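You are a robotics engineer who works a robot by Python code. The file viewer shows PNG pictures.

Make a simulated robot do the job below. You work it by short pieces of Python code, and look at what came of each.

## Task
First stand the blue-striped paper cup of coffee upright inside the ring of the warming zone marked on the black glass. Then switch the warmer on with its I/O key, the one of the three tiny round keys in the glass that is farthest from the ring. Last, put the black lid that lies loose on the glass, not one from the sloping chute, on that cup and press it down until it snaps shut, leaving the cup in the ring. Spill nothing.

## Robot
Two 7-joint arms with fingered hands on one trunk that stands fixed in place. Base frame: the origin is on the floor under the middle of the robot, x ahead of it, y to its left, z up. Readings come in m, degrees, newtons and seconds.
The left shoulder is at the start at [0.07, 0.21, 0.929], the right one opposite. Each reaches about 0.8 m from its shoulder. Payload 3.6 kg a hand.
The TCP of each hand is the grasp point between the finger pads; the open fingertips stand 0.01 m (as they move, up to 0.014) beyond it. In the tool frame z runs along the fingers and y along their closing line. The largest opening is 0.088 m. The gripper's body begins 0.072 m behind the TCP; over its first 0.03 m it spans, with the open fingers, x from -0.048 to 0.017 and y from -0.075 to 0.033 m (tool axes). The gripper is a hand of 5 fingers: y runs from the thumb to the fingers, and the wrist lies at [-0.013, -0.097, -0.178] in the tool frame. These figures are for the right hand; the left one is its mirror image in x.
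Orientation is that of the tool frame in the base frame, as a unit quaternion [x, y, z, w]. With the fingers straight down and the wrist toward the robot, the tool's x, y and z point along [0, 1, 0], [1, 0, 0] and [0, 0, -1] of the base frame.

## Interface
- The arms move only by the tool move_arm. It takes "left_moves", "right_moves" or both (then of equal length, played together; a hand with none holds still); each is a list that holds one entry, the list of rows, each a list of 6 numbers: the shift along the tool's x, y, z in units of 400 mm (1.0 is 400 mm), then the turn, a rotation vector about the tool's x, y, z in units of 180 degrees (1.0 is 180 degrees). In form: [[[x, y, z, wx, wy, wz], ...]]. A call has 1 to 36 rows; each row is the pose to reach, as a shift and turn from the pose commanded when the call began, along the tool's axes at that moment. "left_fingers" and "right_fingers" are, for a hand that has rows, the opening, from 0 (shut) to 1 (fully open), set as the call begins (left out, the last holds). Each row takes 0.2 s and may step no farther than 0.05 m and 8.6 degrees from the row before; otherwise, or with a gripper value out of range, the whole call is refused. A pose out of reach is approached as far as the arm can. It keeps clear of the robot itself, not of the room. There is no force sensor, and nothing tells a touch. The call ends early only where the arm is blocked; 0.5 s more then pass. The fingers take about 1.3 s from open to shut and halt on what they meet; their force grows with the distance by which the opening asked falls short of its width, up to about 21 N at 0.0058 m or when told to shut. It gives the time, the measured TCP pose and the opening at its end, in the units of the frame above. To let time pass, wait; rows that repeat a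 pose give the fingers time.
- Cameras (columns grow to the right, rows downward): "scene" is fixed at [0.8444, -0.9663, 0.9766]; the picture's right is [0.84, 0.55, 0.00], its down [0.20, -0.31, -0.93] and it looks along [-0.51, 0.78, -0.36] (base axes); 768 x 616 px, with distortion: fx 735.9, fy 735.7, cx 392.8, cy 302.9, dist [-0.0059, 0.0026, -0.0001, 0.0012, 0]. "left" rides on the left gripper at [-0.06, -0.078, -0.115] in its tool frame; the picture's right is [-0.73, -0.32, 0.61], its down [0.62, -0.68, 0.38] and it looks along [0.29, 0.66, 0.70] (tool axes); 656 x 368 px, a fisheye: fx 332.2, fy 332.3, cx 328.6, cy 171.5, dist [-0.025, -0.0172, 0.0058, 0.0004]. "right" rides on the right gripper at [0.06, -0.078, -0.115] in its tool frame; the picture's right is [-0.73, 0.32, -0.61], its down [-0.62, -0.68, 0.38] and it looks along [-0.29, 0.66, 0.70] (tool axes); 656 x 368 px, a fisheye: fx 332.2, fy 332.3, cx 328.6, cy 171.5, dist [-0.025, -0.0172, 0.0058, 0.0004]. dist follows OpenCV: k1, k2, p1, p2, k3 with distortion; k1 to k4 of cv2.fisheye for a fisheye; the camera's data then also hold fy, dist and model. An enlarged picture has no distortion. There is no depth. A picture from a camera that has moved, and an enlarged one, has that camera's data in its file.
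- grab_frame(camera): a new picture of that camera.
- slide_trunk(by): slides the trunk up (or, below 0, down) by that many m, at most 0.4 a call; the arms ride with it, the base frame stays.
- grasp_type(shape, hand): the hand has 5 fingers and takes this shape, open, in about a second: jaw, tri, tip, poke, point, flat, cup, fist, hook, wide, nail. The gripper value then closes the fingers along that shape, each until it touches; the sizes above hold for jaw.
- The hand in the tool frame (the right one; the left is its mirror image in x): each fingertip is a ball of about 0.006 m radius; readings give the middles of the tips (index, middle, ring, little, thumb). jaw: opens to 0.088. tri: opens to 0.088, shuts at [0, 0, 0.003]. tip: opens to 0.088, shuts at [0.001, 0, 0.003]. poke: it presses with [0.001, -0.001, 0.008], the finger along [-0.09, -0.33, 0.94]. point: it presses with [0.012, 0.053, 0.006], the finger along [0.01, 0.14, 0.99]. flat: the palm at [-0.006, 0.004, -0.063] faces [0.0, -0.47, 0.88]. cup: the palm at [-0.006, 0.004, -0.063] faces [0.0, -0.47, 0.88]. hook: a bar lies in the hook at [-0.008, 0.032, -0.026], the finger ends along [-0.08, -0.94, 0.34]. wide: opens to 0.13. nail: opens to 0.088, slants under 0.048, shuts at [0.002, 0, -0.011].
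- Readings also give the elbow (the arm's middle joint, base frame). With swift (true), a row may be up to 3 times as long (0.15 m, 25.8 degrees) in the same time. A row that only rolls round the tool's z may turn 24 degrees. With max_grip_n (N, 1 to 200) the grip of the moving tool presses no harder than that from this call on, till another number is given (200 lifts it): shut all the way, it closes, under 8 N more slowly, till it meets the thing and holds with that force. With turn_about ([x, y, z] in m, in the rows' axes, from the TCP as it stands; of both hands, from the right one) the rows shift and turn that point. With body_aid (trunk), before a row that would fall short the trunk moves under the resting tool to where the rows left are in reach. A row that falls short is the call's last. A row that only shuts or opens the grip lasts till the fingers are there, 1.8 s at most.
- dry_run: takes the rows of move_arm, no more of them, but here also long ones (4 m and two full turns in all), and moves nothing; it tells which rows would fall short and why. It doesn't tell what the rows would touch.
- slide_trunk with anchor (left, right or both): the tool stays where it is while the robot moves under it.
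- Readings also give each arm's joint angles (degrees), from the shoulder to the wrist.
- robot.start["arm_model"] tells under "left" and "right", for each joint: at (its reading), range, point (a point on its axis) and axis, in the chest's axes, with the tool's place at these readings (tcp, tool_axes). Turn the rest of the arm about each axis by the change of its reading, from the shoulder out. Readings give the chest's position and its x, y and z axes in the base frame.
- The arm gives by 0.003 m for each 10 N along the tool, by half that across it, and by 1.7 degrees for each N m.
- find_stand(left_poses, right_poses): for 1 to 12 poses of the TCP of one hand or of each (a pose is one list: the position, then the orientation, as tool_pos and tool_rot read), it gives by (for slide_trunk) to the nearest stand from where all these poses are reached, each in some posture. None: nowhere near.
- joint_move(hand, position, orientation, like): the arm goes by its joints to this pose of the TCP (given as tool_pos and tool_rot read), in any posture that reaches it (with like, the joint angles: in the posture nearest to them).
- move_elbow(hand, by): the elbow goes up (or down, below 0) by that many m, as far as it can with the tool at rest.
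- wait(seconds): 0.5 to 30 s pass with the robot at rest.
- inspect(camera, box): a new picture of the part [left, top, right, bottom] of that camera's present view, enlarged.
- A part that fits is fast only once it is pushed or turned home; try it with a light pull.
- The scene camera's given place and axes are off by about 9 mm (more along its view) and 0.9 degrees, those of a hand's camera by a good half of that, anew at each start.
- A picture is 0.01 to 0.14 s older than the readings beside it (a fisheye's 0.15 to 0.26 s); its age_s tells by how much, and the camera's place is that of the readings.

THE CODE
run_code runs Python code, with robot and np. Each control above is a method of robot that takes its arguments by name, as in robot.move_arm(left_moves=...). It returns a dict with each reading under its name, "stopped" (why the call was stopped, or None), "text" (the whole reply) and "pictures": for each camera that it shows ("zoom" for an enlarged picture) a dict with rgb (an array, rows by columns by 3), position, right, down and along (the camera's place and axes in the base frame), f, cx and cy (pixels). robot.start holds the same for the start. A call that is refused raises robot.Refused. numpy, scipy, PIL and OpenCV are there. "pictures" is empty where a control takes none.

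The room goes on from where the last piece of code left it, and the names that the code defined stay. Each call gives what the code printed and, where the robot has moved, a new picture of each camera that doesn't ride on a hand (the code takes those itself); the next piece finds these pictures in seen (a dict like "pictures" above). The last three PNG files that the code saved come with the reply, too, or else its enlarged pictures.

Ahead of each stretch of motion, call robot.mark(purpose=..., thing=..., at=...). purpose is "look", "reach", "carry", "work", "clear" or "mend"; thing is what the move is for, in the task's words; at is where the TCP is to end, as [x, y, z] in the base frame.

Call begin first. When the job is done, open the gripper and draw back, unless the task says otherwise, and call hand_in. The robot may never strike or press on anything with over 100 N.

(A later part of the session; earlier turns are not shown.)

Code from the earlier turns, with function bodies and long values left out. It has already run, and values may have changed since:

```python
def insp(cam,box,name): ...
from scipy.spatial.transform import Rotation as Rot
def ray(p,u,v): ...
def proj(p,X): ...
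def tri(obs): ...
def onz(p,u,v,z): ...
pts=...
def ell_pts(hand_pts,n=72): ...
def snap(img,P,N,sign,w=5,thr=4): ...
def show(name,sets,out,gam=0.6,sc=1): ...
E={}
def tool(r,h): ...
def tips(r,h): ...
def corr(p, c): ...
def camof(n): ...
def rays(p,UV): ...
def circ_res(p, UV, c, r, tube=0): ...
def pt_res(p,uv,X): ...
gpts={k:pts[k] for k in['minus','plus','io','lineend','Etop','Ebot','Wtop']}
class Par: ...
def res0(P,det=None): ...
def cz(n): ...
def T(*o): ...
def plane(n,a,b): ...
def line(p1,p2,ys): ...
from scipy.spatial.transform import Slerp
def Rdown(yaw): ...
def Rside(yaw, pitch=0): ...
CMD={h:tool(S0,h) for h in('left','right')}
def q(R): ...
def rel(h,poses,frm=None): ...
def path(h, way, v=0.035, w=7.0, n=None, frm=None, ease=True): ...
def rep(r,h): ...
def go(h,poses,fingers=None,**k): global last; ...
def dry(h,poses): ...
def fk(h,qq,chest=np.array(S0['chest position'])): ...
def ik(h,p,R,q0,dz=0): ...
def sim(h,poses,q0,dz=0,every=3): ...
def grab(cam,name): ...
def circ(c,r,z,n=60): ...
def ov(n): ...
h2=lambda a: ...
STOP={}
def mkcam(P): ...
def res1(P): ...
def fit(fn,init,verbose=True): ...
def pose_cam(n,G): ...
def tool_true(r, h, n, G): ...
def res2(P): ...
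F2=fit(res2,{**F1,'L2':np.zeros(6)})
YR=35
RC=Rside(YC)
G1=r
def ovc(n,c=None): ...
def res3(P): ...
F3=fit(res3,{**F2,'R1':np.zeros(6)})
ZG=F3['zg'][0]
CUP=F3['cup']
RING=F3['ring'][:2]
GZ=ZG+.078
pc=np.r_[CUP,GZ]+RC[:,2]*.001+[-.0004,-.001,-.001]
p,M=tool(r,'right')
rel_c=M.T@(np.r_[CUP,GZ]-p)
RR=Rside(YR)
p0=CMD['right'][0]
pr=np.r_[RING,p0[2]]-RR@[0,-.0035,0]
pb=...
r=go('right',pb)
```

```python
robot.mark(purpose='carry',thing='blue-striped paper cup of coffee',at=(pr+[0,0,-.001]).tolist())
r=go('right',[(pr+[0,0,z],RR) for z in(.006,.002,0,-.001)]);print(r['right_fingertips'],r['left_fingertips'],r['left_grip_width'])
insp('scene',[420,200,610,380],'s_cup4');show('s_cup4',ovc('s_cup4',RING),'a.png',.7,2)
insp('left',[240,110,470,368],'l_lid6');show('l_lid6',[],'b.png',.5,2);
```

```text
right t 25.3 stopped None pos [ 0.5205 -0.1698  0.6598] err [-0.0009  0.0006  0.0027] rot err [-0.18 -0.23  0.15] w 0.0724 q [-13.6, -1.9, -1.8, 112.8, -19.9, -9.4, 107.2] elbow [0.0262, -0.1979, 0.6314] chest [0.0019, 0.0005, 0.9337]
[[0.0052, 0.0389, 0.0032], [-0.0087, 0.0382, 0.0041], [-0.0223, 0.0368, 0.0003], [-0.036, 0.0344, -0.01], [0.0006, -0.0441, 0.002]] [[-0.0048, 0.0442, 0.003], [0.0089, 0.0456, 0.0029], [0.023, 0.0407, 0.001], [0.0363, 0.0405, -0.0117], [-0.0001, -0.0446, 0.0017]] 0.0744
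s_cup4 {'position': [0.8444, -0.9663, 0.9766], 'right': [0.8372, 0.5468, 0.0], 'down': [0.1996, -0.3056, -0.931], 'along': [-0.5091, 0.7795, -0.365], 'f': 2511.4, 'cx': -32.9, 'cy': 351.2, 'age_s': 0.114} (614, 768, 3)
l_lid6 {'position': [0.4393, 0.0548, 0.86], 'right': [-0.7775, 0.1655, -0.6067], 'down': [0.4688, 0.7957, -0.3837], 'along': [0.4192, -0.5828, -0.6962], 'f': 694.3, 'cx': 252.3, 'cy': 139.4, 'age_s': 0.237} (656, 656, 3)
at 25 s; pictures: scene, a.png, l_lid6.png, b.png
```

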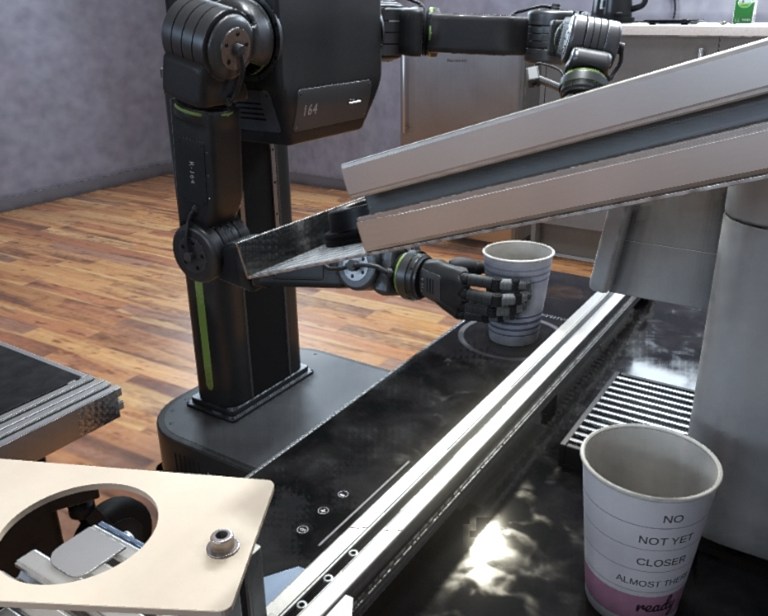

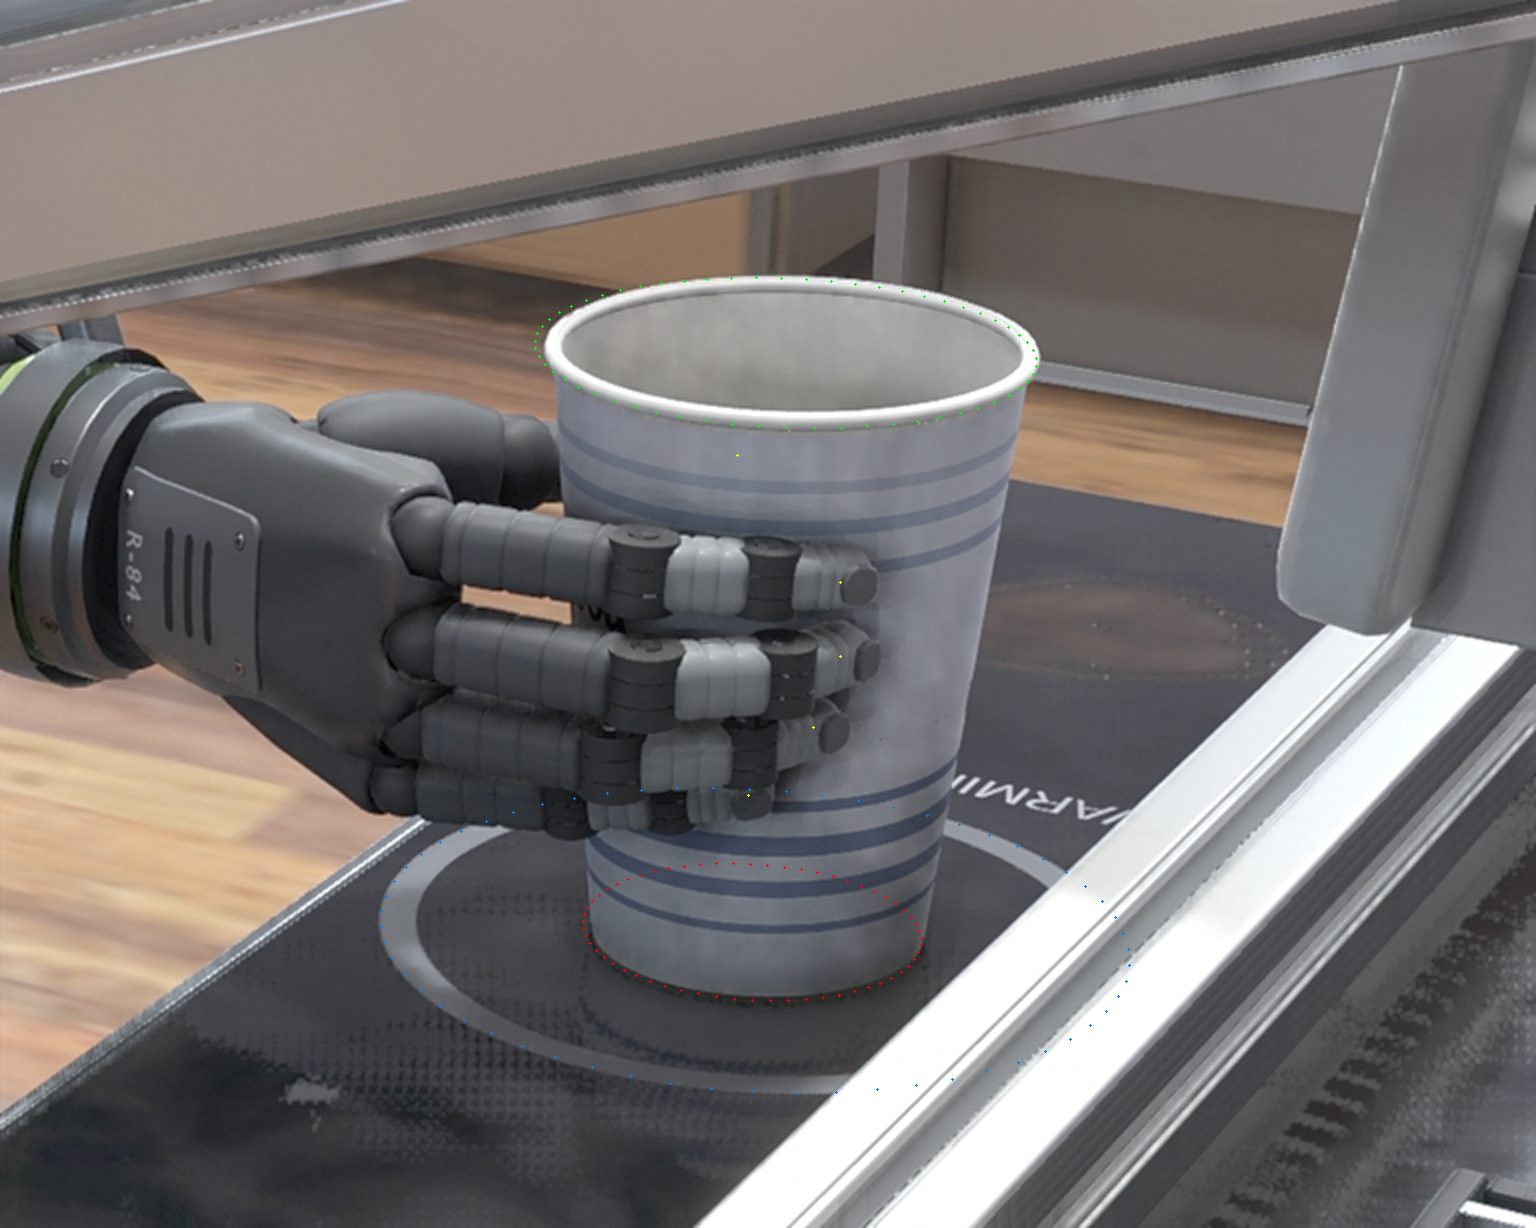

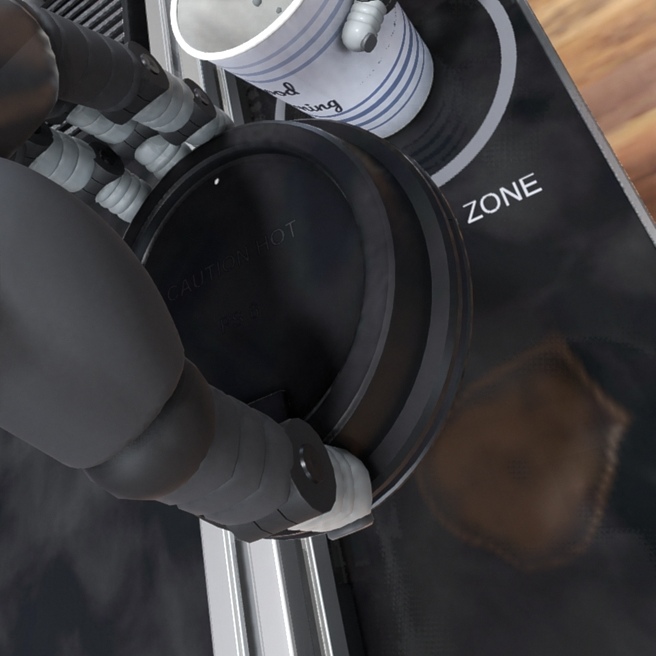

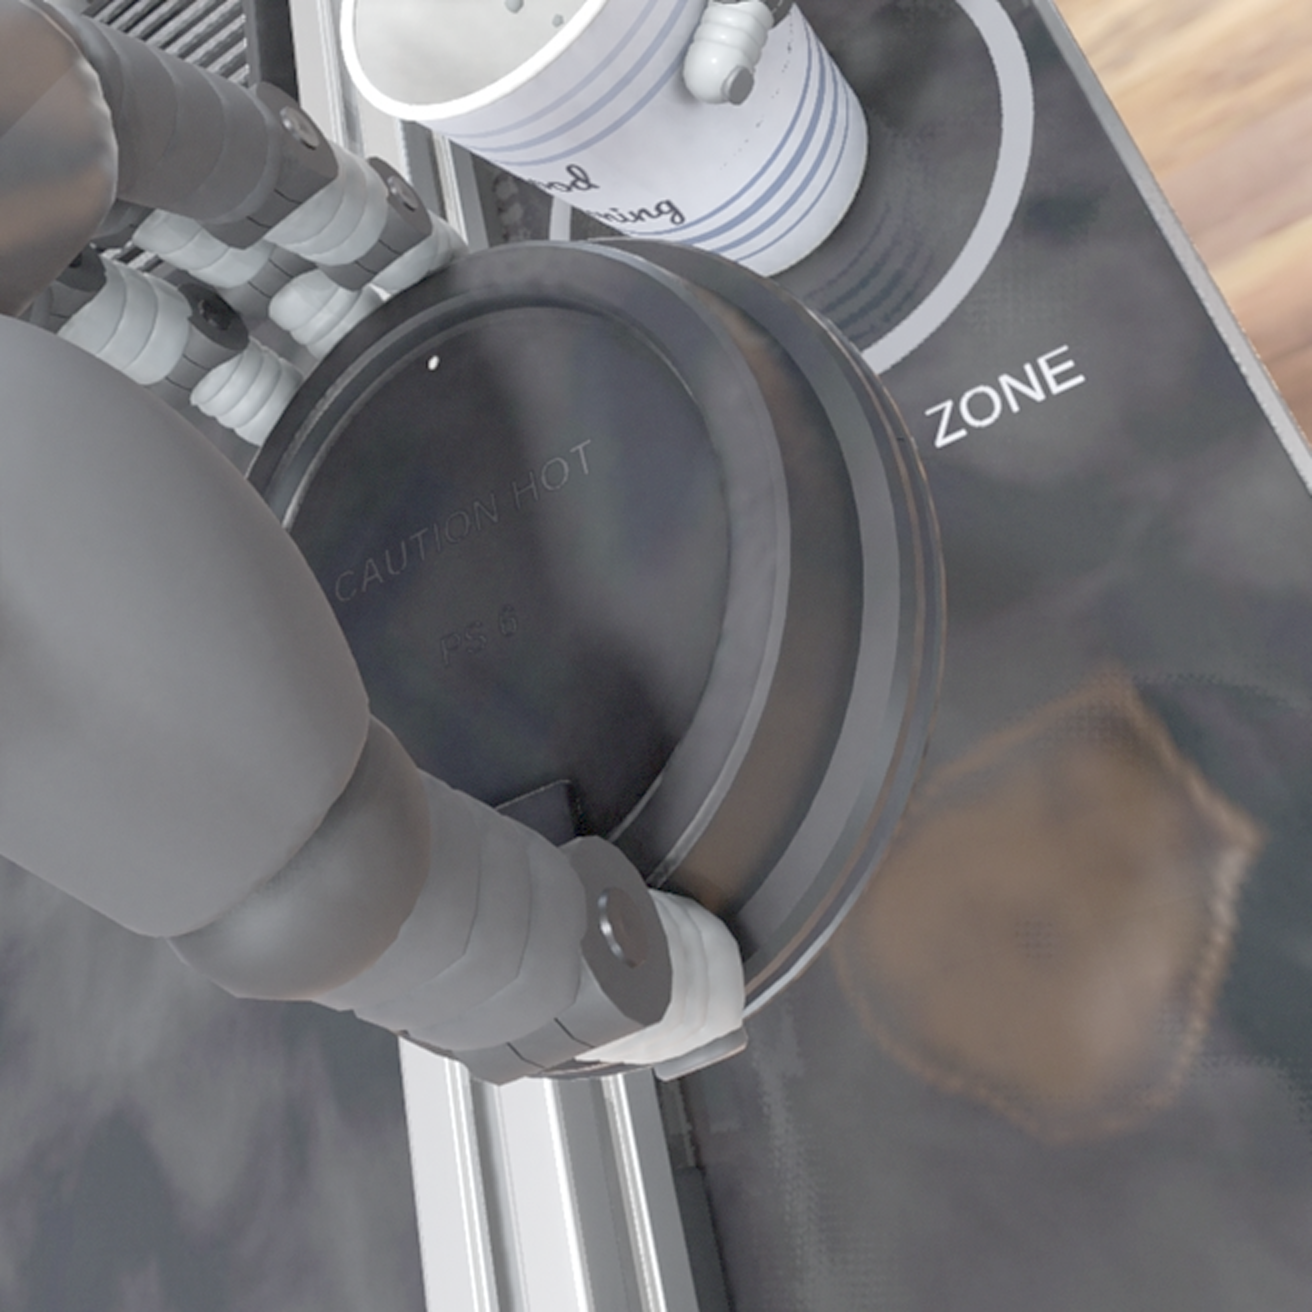

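```python
p0=CMD['right'][0];back=p0-RR[:,2]*.085+[0,-.003,.02]
robot.mark(purpose='clear',thing='blue-striped paper cup of coffee',at=back.tolist())
r=go('right',[CMD['right']],fingers=.85);print(r['right_fingertips'])
r=go('right',path('right',[(p0-RR[:,2]*.04+[0,0,.005],RR),(back,RR)],v=.03))
KEY=np.r_[F3['io'],ZG]
robot.mark(purpose='reach',thing='I/O key of the warmer',at=(KEY+[0,0,.04]).tolist())
r=robot.grasp_type(shape='poke',hand='right');last=G5=r;print(r['right_fingertips'],r['right_grip_width'])
insp('scene',[380,200,600,380],'s_cup5');show('s_cup5',ovc('s_cup5',RING),'a.png',.7,2)
grab('right','r_g5');show('r_g5',ovc('r_g5',RING),'b.png',.7,2)
grab('left','l_g5');show('l_g5',ovc('l_g5',RING),'c.png',.7,2);
```

```text
right t 26.8 stopped None pos [ 0.5211 -0.1703  0.6592] err [-0.0003  0.0001  0.0021] rot err [-0.08 -0.02  0.15] w 0.1113 q [-13.5, -1.9, -1.8, 112.5, -19.8, -9.3, 107.2] elbow [0.0279, -0.1991, 0.628] chest [0.0021, 0.0005, 0.9337]
[[0.0062, 0.061, -0.005], [-0.0087, 0.061, -0.0037], [-0.0226, 0.0609, -0.0061], [-0.0353, 0.0562, -0.0221], [0.0004, -0.0608, -0.0047]]
right t 28.4 stopped None pos [ 0.4498 -0.2219  0.6759] err [-0.0019  0.0003 -0.0012] rot err [-0.08 -0.02  0.15] w 0.1109 q [-27.2, 6.7, 3.3, 125.8, -12.8, -9.1, 110.0] elbow [-0.043, -0.2487, 0.6503] chest [0.0018, 0.0003, 0.9337]
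[[0.0013, 0.0043, 0.0029], [-0.0075, -0.0028, -0.0368], [-0.0213, -0.0056, -0.0412], [-0.0327, -0.0072, -0.0476], [0.0083, 0.0011, -0.0318]] 0.0
s_cup5 {'position': [0.8444, -0.9663, 0.9766], 'right': [0.8372, 0.5468, 0.0], 'down': [0.1996, -0.3056, -0.931], 'along': [-0.5091, 0.7795, -0.365], 'f': 2511.4, 'cx': 52.3, 'cy': 351.2, 'age_s': 0.112} (614, 768, 3)
at 30 s; pictures: scene, a.png, b.png, c.png
```

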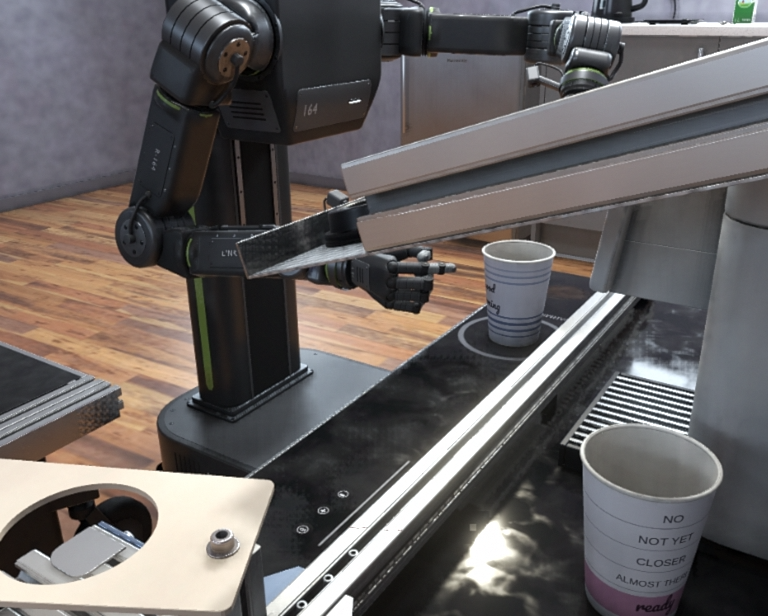

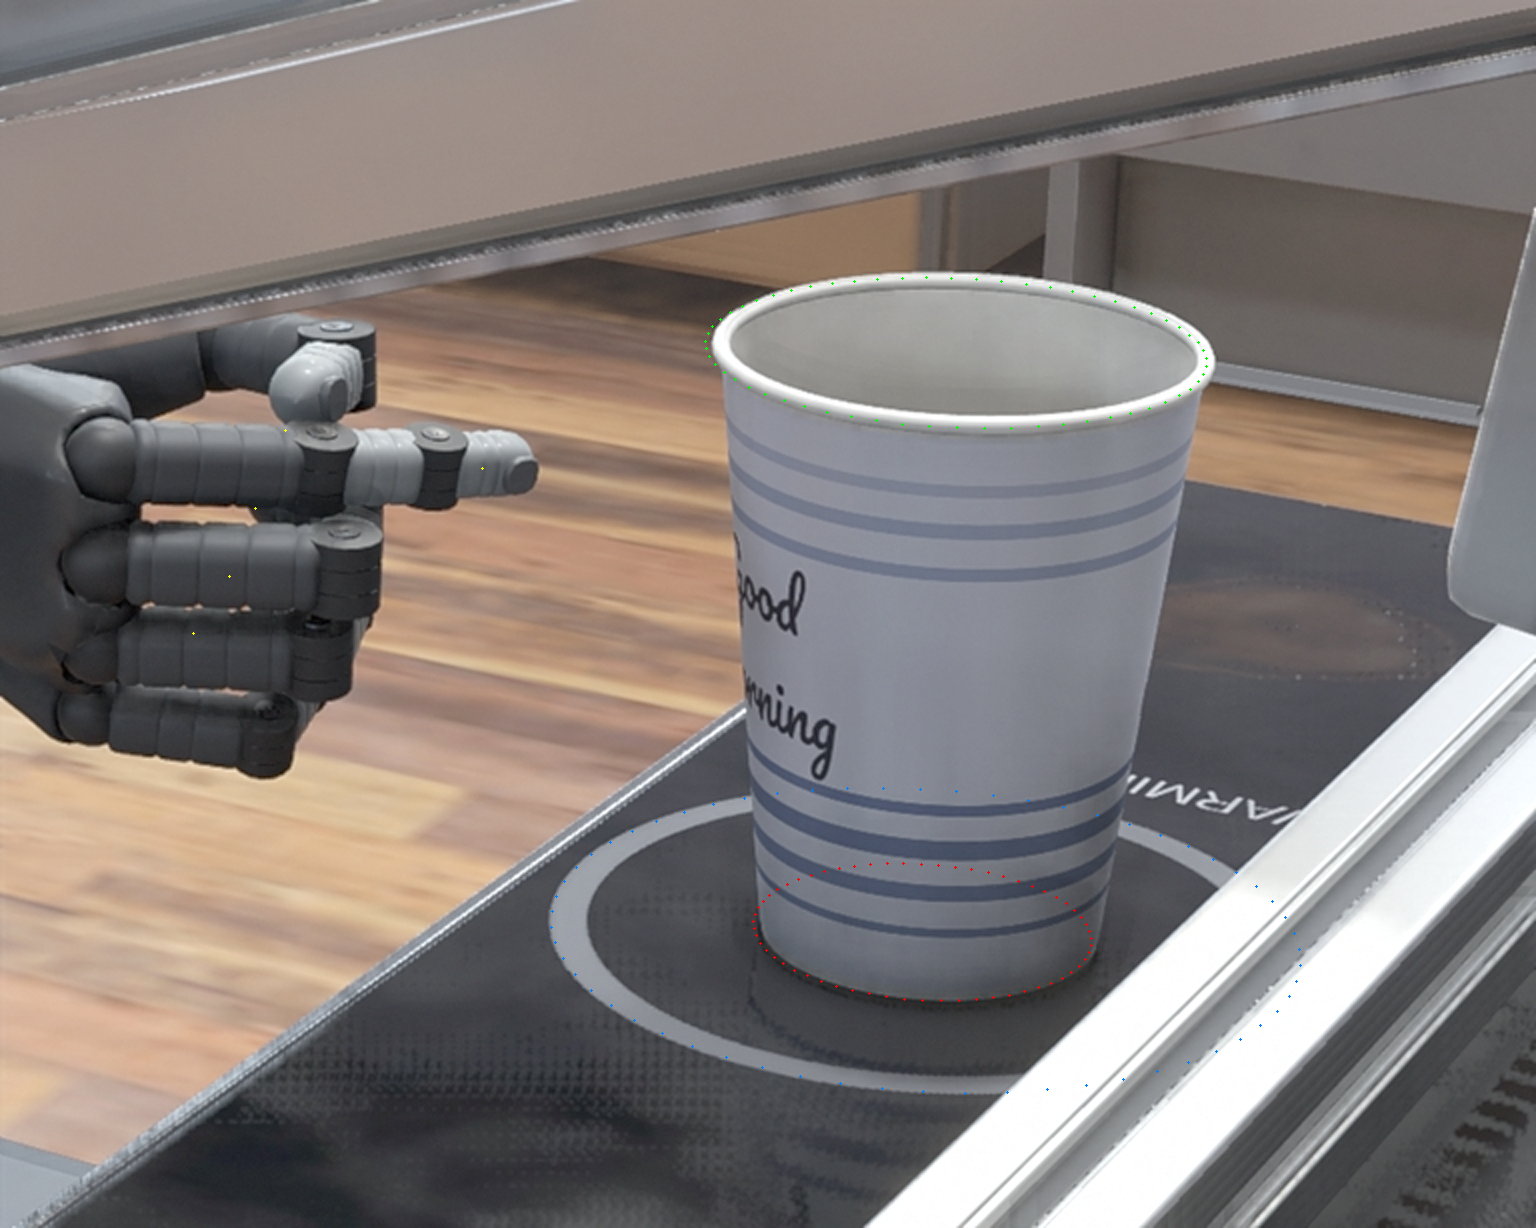

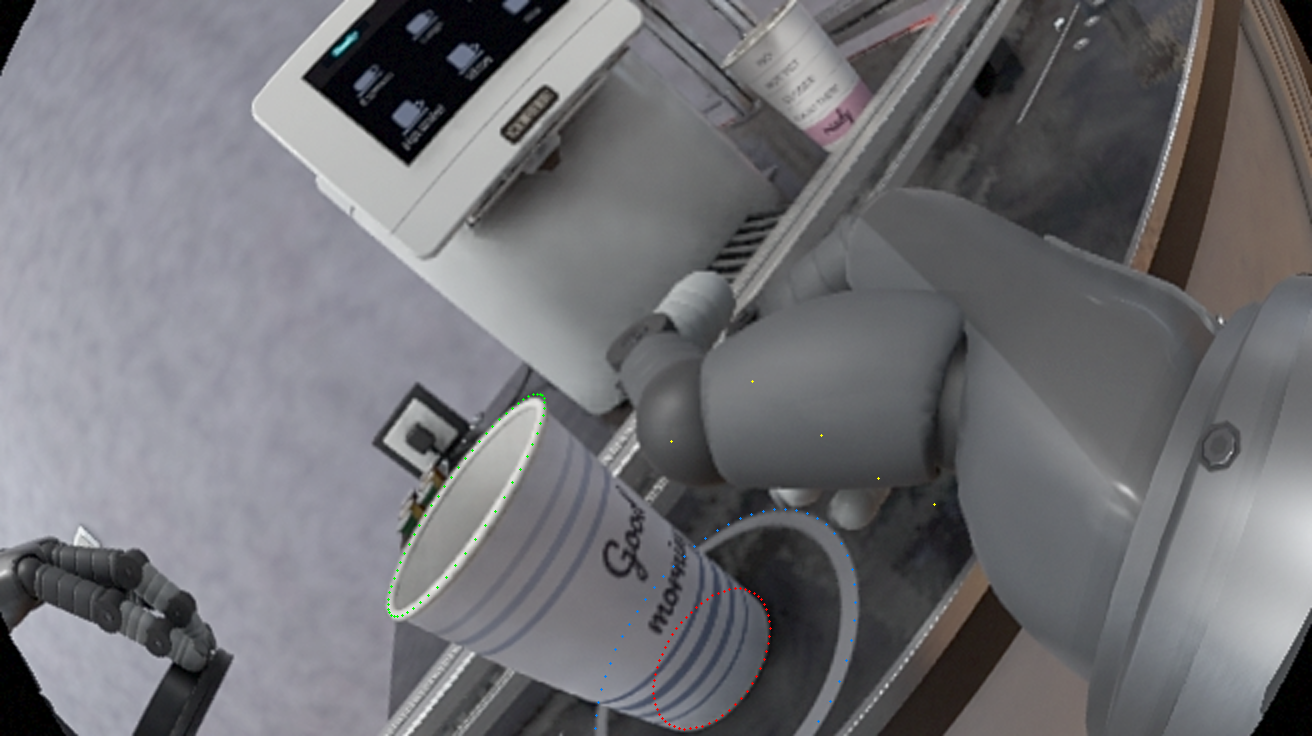

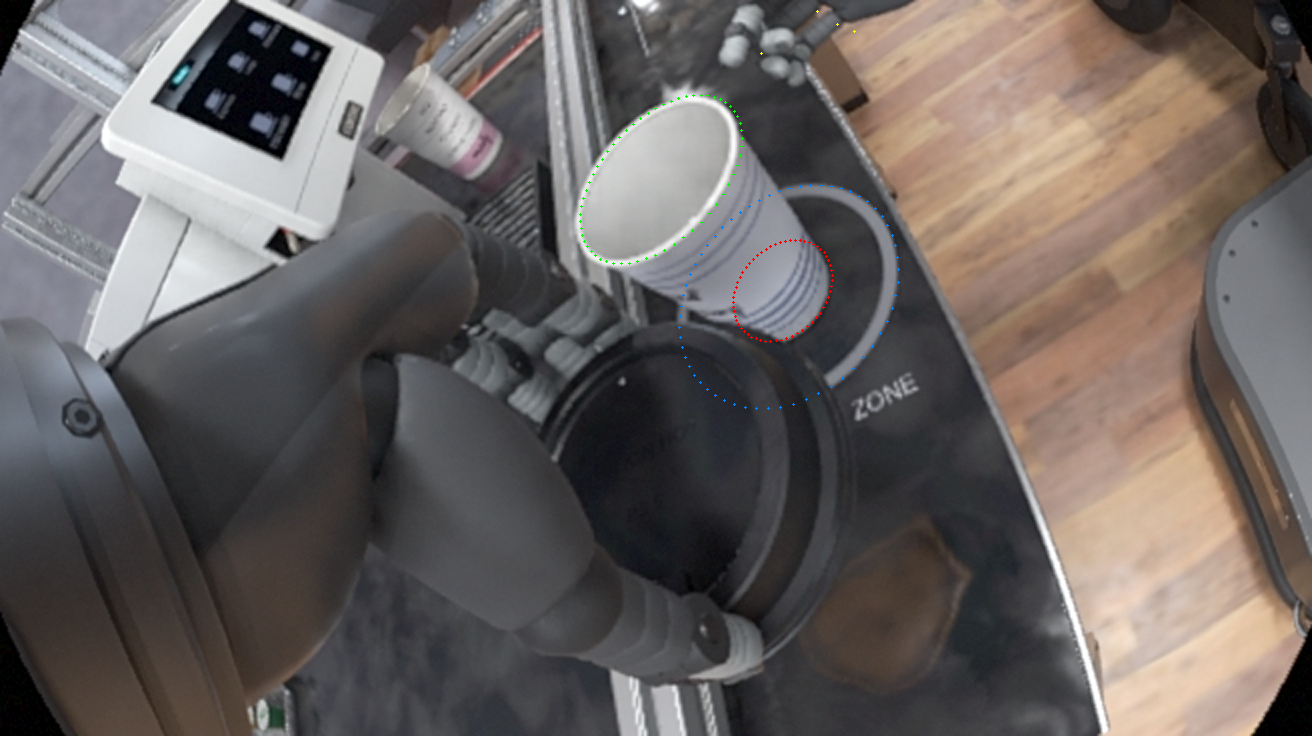

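```python
insp('left',[280,35,430,185],'l_cup5');insp('right',[180,185,310,325],'r_cup5');insp('scene',[465,225,575,355],'s_cup5b')
for k in('l_cup5','r_cup5','s_cup5b'): show(k,[],k+'.png',1,2)
cur=robot.grab_frame(camera='scene');print(cur['right_fingertips'])
def Rpoke(yaw,tilt=19): return Rdown(yaw)@Rot.from_euler('x',-tilt,degrees=True).as_matrix()
TIP=np.array([.001,.001,.003])
for yaw in(-25,):
    RK=Rpoke(yaw,22);print(RK@[-.09,-.33,.94])
    pk=KEY+[0,0,.006]-RK@TIP
    Rm=Slerp([0,1],Rot.from_matrix([RR,RK]))(.55).as_matrix()
    pa=path('right',[([.475,-.43,.665],Rm),(pk+[0,0,.025],RK)],v=.035,w=7.5)
    sim('right',pa+[(pk,RK)],last['right_joint angles'],0,2)
    print(robot.dry_run(right_moves=[rel('right',pa+[(pk-[0,0,.004],RK)])])['text'])
```

```text
l_cup5 {'position': [0.4393, 0.0546, 0.8601], 'right': [-0.7776, 0.1657, -0.6066], 'down': [0.4689, 0.7957, -0.3835], 'along': [0.4191, -0.5826, -0.6964], 'f': 1320.4, 'cx': 208.4, 'cy': 600.4, 'age_s': 0.236} (656, 656, 3)
r_cup5 {'position': [0.3128, -0.2227, 0.7362], 'right': [-0.309, -0.613, -0.7271], 'down': [-0.0764, 0.7781, -0.6235], 'along': [0.948, -0.1371, -0.2873], 'f': 1293.7, 'cx': 707.6, 'cy': -52.8, 'age_s': 0.187} (656, 656, 3)
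s_cup5b {'position': [0.8444, -0.9663, 0.9766], 'right': [0.8372, 0.5468, 0.0], 'down': [0.1996, -0.3056, -0.931], 'along': [-0.5091, 0.7795, -0.365], 'f': 3477.6, 'cx': -216.8, 'cy': 368.1, 'age_s': 0.112} (614, 768, 3)
Traceback (most recent call last):
  File "code31", line 4, in <module>
    cur=robot.grab_frame(camera='scene');print(cur['right_fingertips'])
                                               ~~~^^^^^^^^^^^^^^^^^^^^
KeyError: 'right_fingertips'
at 30 s; pictures: l_cup5.png, r_cup5.png, s_cup5b.png
```

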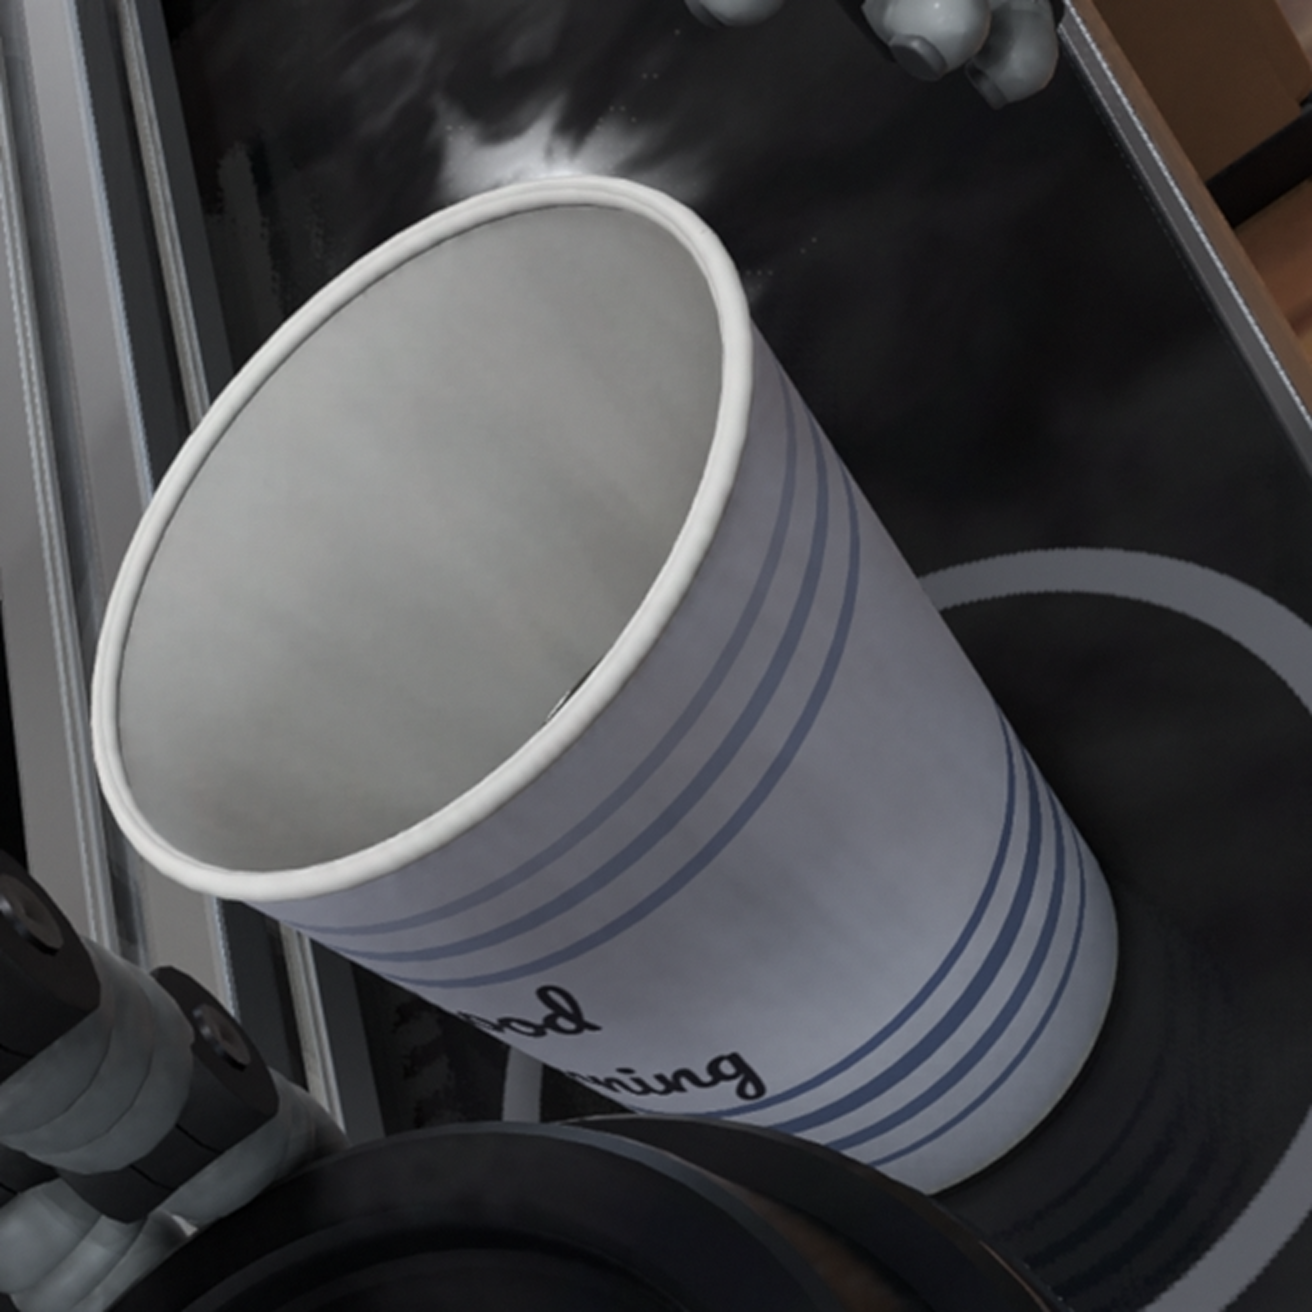

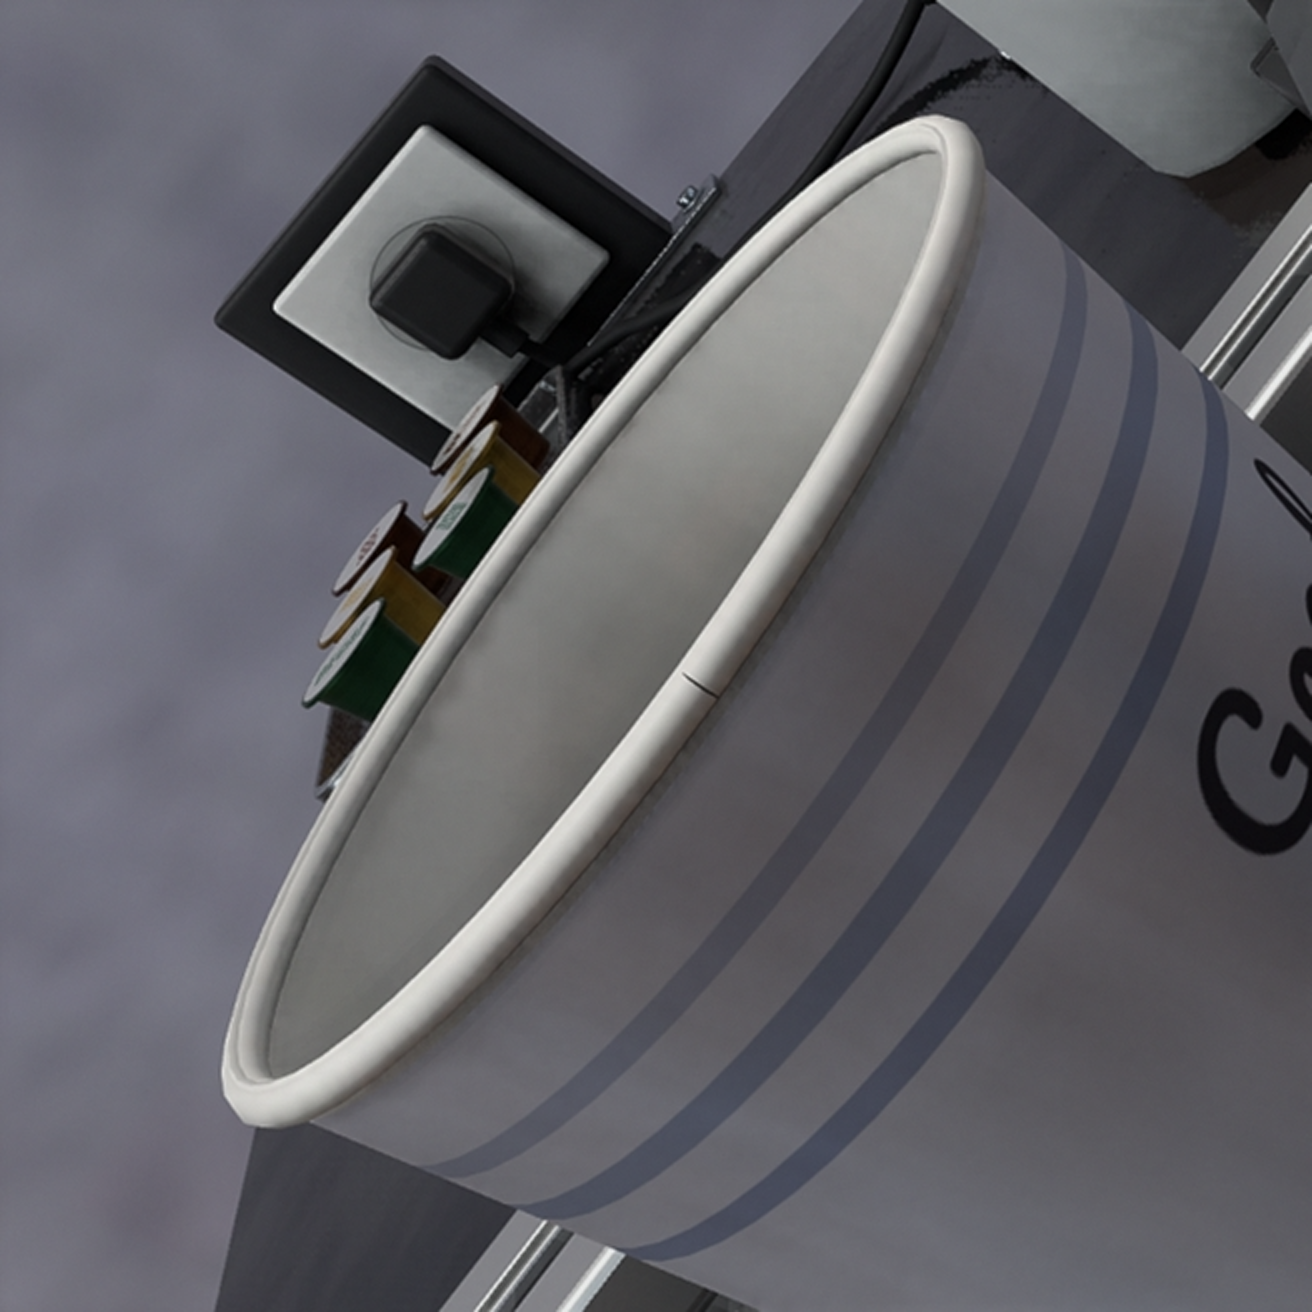

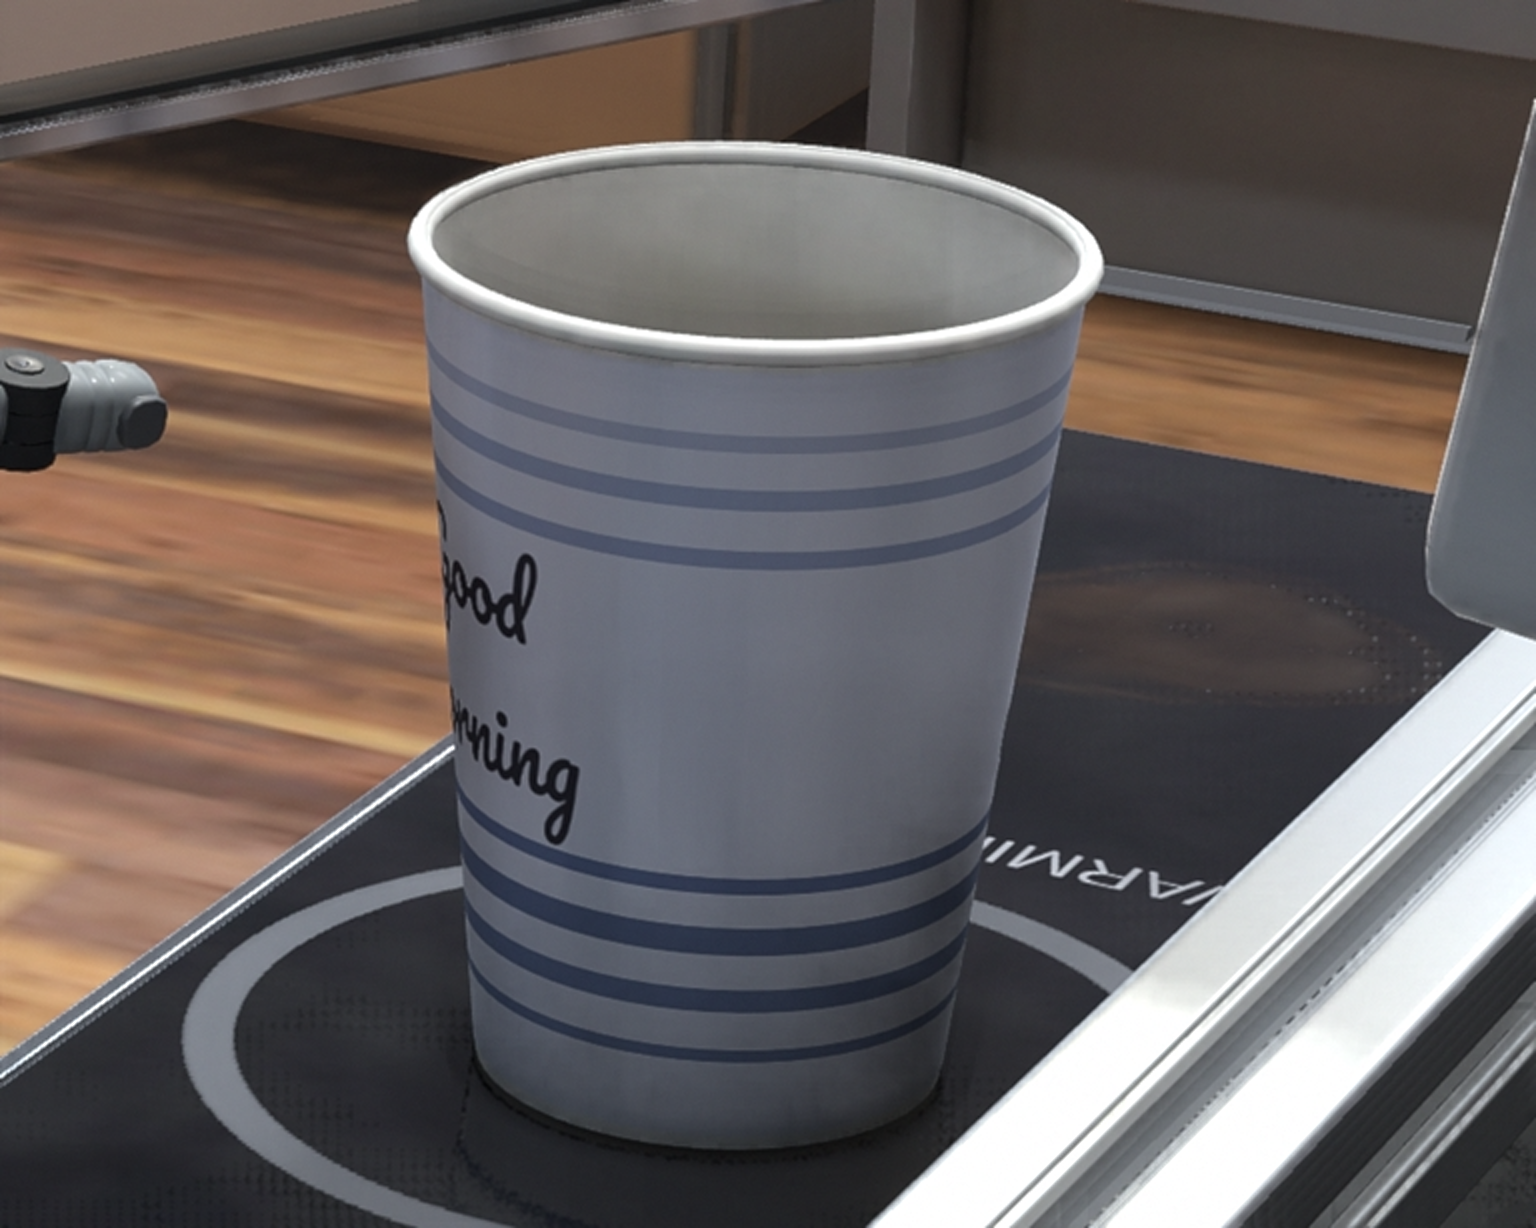

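```python
def Rpoke(yaw,tilt=19): return Rdown(yaw)@Rot.from_euler('x',-tilt,degrees=True).as_matrix()
TIP=np.array([.001,.001,.003])
RK=Rpoke(-25,22);print(RK@[-.09,-.33,.94])
pk=KEY+[0,0,.006]-RK@TIP
Rm=Slerp([0,1],Rot.from_matrix([RR,RK]))(.55).as_matrix()
pa=path('right',[([.475,-.43,.668],Rm),(pk+[0,0,.022],RK)],v=.035,w=7.5)
sim('right',pa+[(pk,RK)],last['right_joint angles'],0,2)
box=np.array([[x,y,z] for x in(-.048,.02) for y in(-.046,.035) for z in(-.109,-.02)])
print([ (round((p+box@R.T)[:,2].min(),3),round((p+box@R.T)[:,0].max(),3)) for p,R in pa+[(pk,RK)]][-8:])
print(robot.dry_run(right_moves=[rel('right',pa+[(pk-[0,0,.004],RK)])])['text'])
```

```text
[ 0.0038 -0.1011 -0.9952]
0 [ 0.452 -0.232  0.677] [-27.  10.   4. 127. -12. -12. 110.] 0.0 elb [-0.041 -0.264  0.648] wr [ 0.25  -0.256  0.669]
2 [ 0.455 -0.282  0.676] [-28.  24.   8. 128.  -7. -19. 110.] 0.0 elb [-0.036 -0.339  0.671] wr [ 0.254 -0.308  0.693]
4 [ 0.461 -0.339  0.674] [-31.  40.  13. 126.  -2. -24. 109.] 0.0 elb [-0.024 -0.411  0.716] wr [ 0.264 -0.362  0.719]
6 [ 0.47  -0.397  0.67 ] [-35.  54.  18. 121.   3. -26. 106.] 0.0 elb [-0.006 -0.464  0.772] wr [ 0.28  -0.41   0.742]
8 [ 0.48  -0.454  0.665] [-40.  66.  21. 114.   8. -25. 103.] 0.0 elb [ 0.018 -0.496  0.826] wr [ 0.3   -0.454  0.759]
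10 [ 0.495 -0.512  0.649] [-39.  77.  17. 103.   8. -24. 100.] 0.0 elb [ 0.055 -0.511  0.867] wr [ 0.327 -0.493  0.761]
12 [ 0.515 -0.571  0.626] [-60.  99.  20.  89. -13. -22. 132.] 0.0 elb [ 0.134 -0.511  0.936] wr [ 0.36  -0.529  0.75 ]
14 [ 0.527 -0.603  0.611] [-66. 110.  15.  80. -21. -22. 147.] 0.0 elb [ 0.182 -0.496  0.95 ] wr [ 0.379 -0.548  0.74 ]
15 [ 0.527 -0.603  0.589] [-66. 120.   0.  79. -30. -27. 172.] 9.9 elb [ 0.223 -0.474  0.967] wr [ 0.377 -0.546  0.728]
[(np.float64(0.637), np.float64(0.5)), (np.float64(0.636), np.float64(0.509)), (np.float64(0.632), np.float64(0.52)), (np.float64(0.627), np.float64(0.531)), (np.float64(0.62), np.float64(0.544)), (np.float64(0.615), np.float64(0.553)), (np.float64(0.613), np.float64(0.558)), (np.float64(0.591), np.float64(0.558))]
every row is in reach
right fingertips at the last pose, as now bent (base frame): [[0.532, -0.604, 0.586], [0.509, -0.603, 0.621], [0.499, -0.613, 0.623], [0.492, -0.621, 0.628], [0.521, -0.59, 0.617]]
at 30 s; pictures: scene
```

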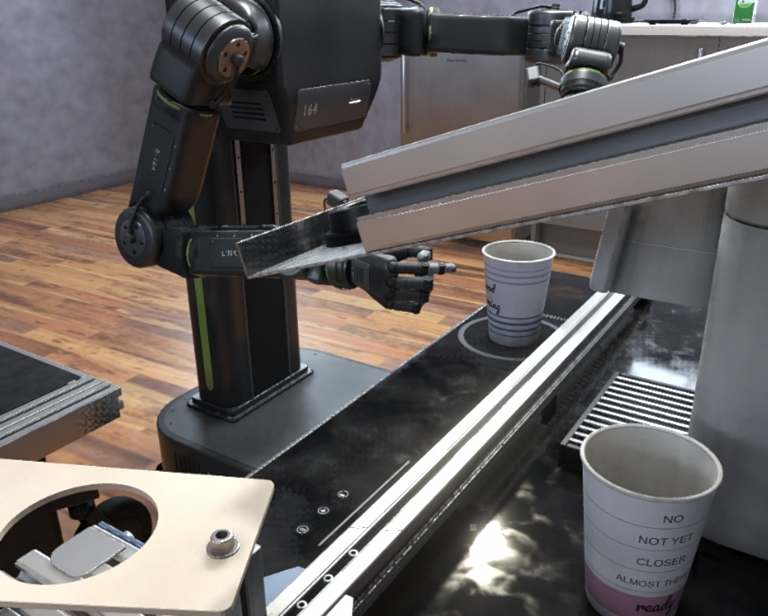

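```python
robot.mark(purpose='reach',thing='I/O key of the warmer',at=pa[-1][0].tolist())
r=go('right',pa);K1=r;print(r['right_fingertips']);print(tips(r,'right')[0]-KEY)
def ovk(n):
    p=cz(n);return [proj(p,[KEY+[0,0,z] for z in np.arange(0,.031,.003)]),proj(p,tips(last,'right')[:1]),proj(p,circ(KEY,.01,ZG,24))]
insp('scene',[240,440,370,570],'s_k1');show('s_k1',ovk('s_k1'),'a.png',.7,2)
grab('right','r_k1');show('r_k1',ovk('r_k1'),'b.png',.7,2)
grab('left','l_k1');show('l_k1',ovk('l_k1'),'c.png',.7,2);
```

```text
right t 34.2 stopped None pos [ 0.5289 -0.6034  0.612 ] err [ 0.0023 -0.0003  0.0005] rot err [-0.04  0.06  0.04] w 0.0 q [11.9, 76.0, -31.5, 79.6, 20.5, -21.9, 68.3] elbow [0.1125, -0.5033, 0.8523] chest [0.0025, -0.0006, 0.9339]
[[0.0016, 0.0005, 0.0018], [-0.0081, -0.0026, -0.0395], [-0.0206, -0.0061, -0.0469], [-0.0306, -0.0068, -0.0505], [0.0043, -0.0029, -0.0338]]
[0.0017 0.0006 0.0294]
s_k1 {'position': [0.8444, -0.9663, 0.9766], 'right': [0.8372, 0.5468, 0.0], 'down': [0.1996, -0.3056, -0.931], 'along': [-0.5091, 0.7795, -0.365], 'f': 3466.6, 'cx': 798.6, 'cy': -646.4, 'age_s': 0.093} (614, 768, 3)
at 34 s; pictures: scene, a.png, b.png, c.png
```

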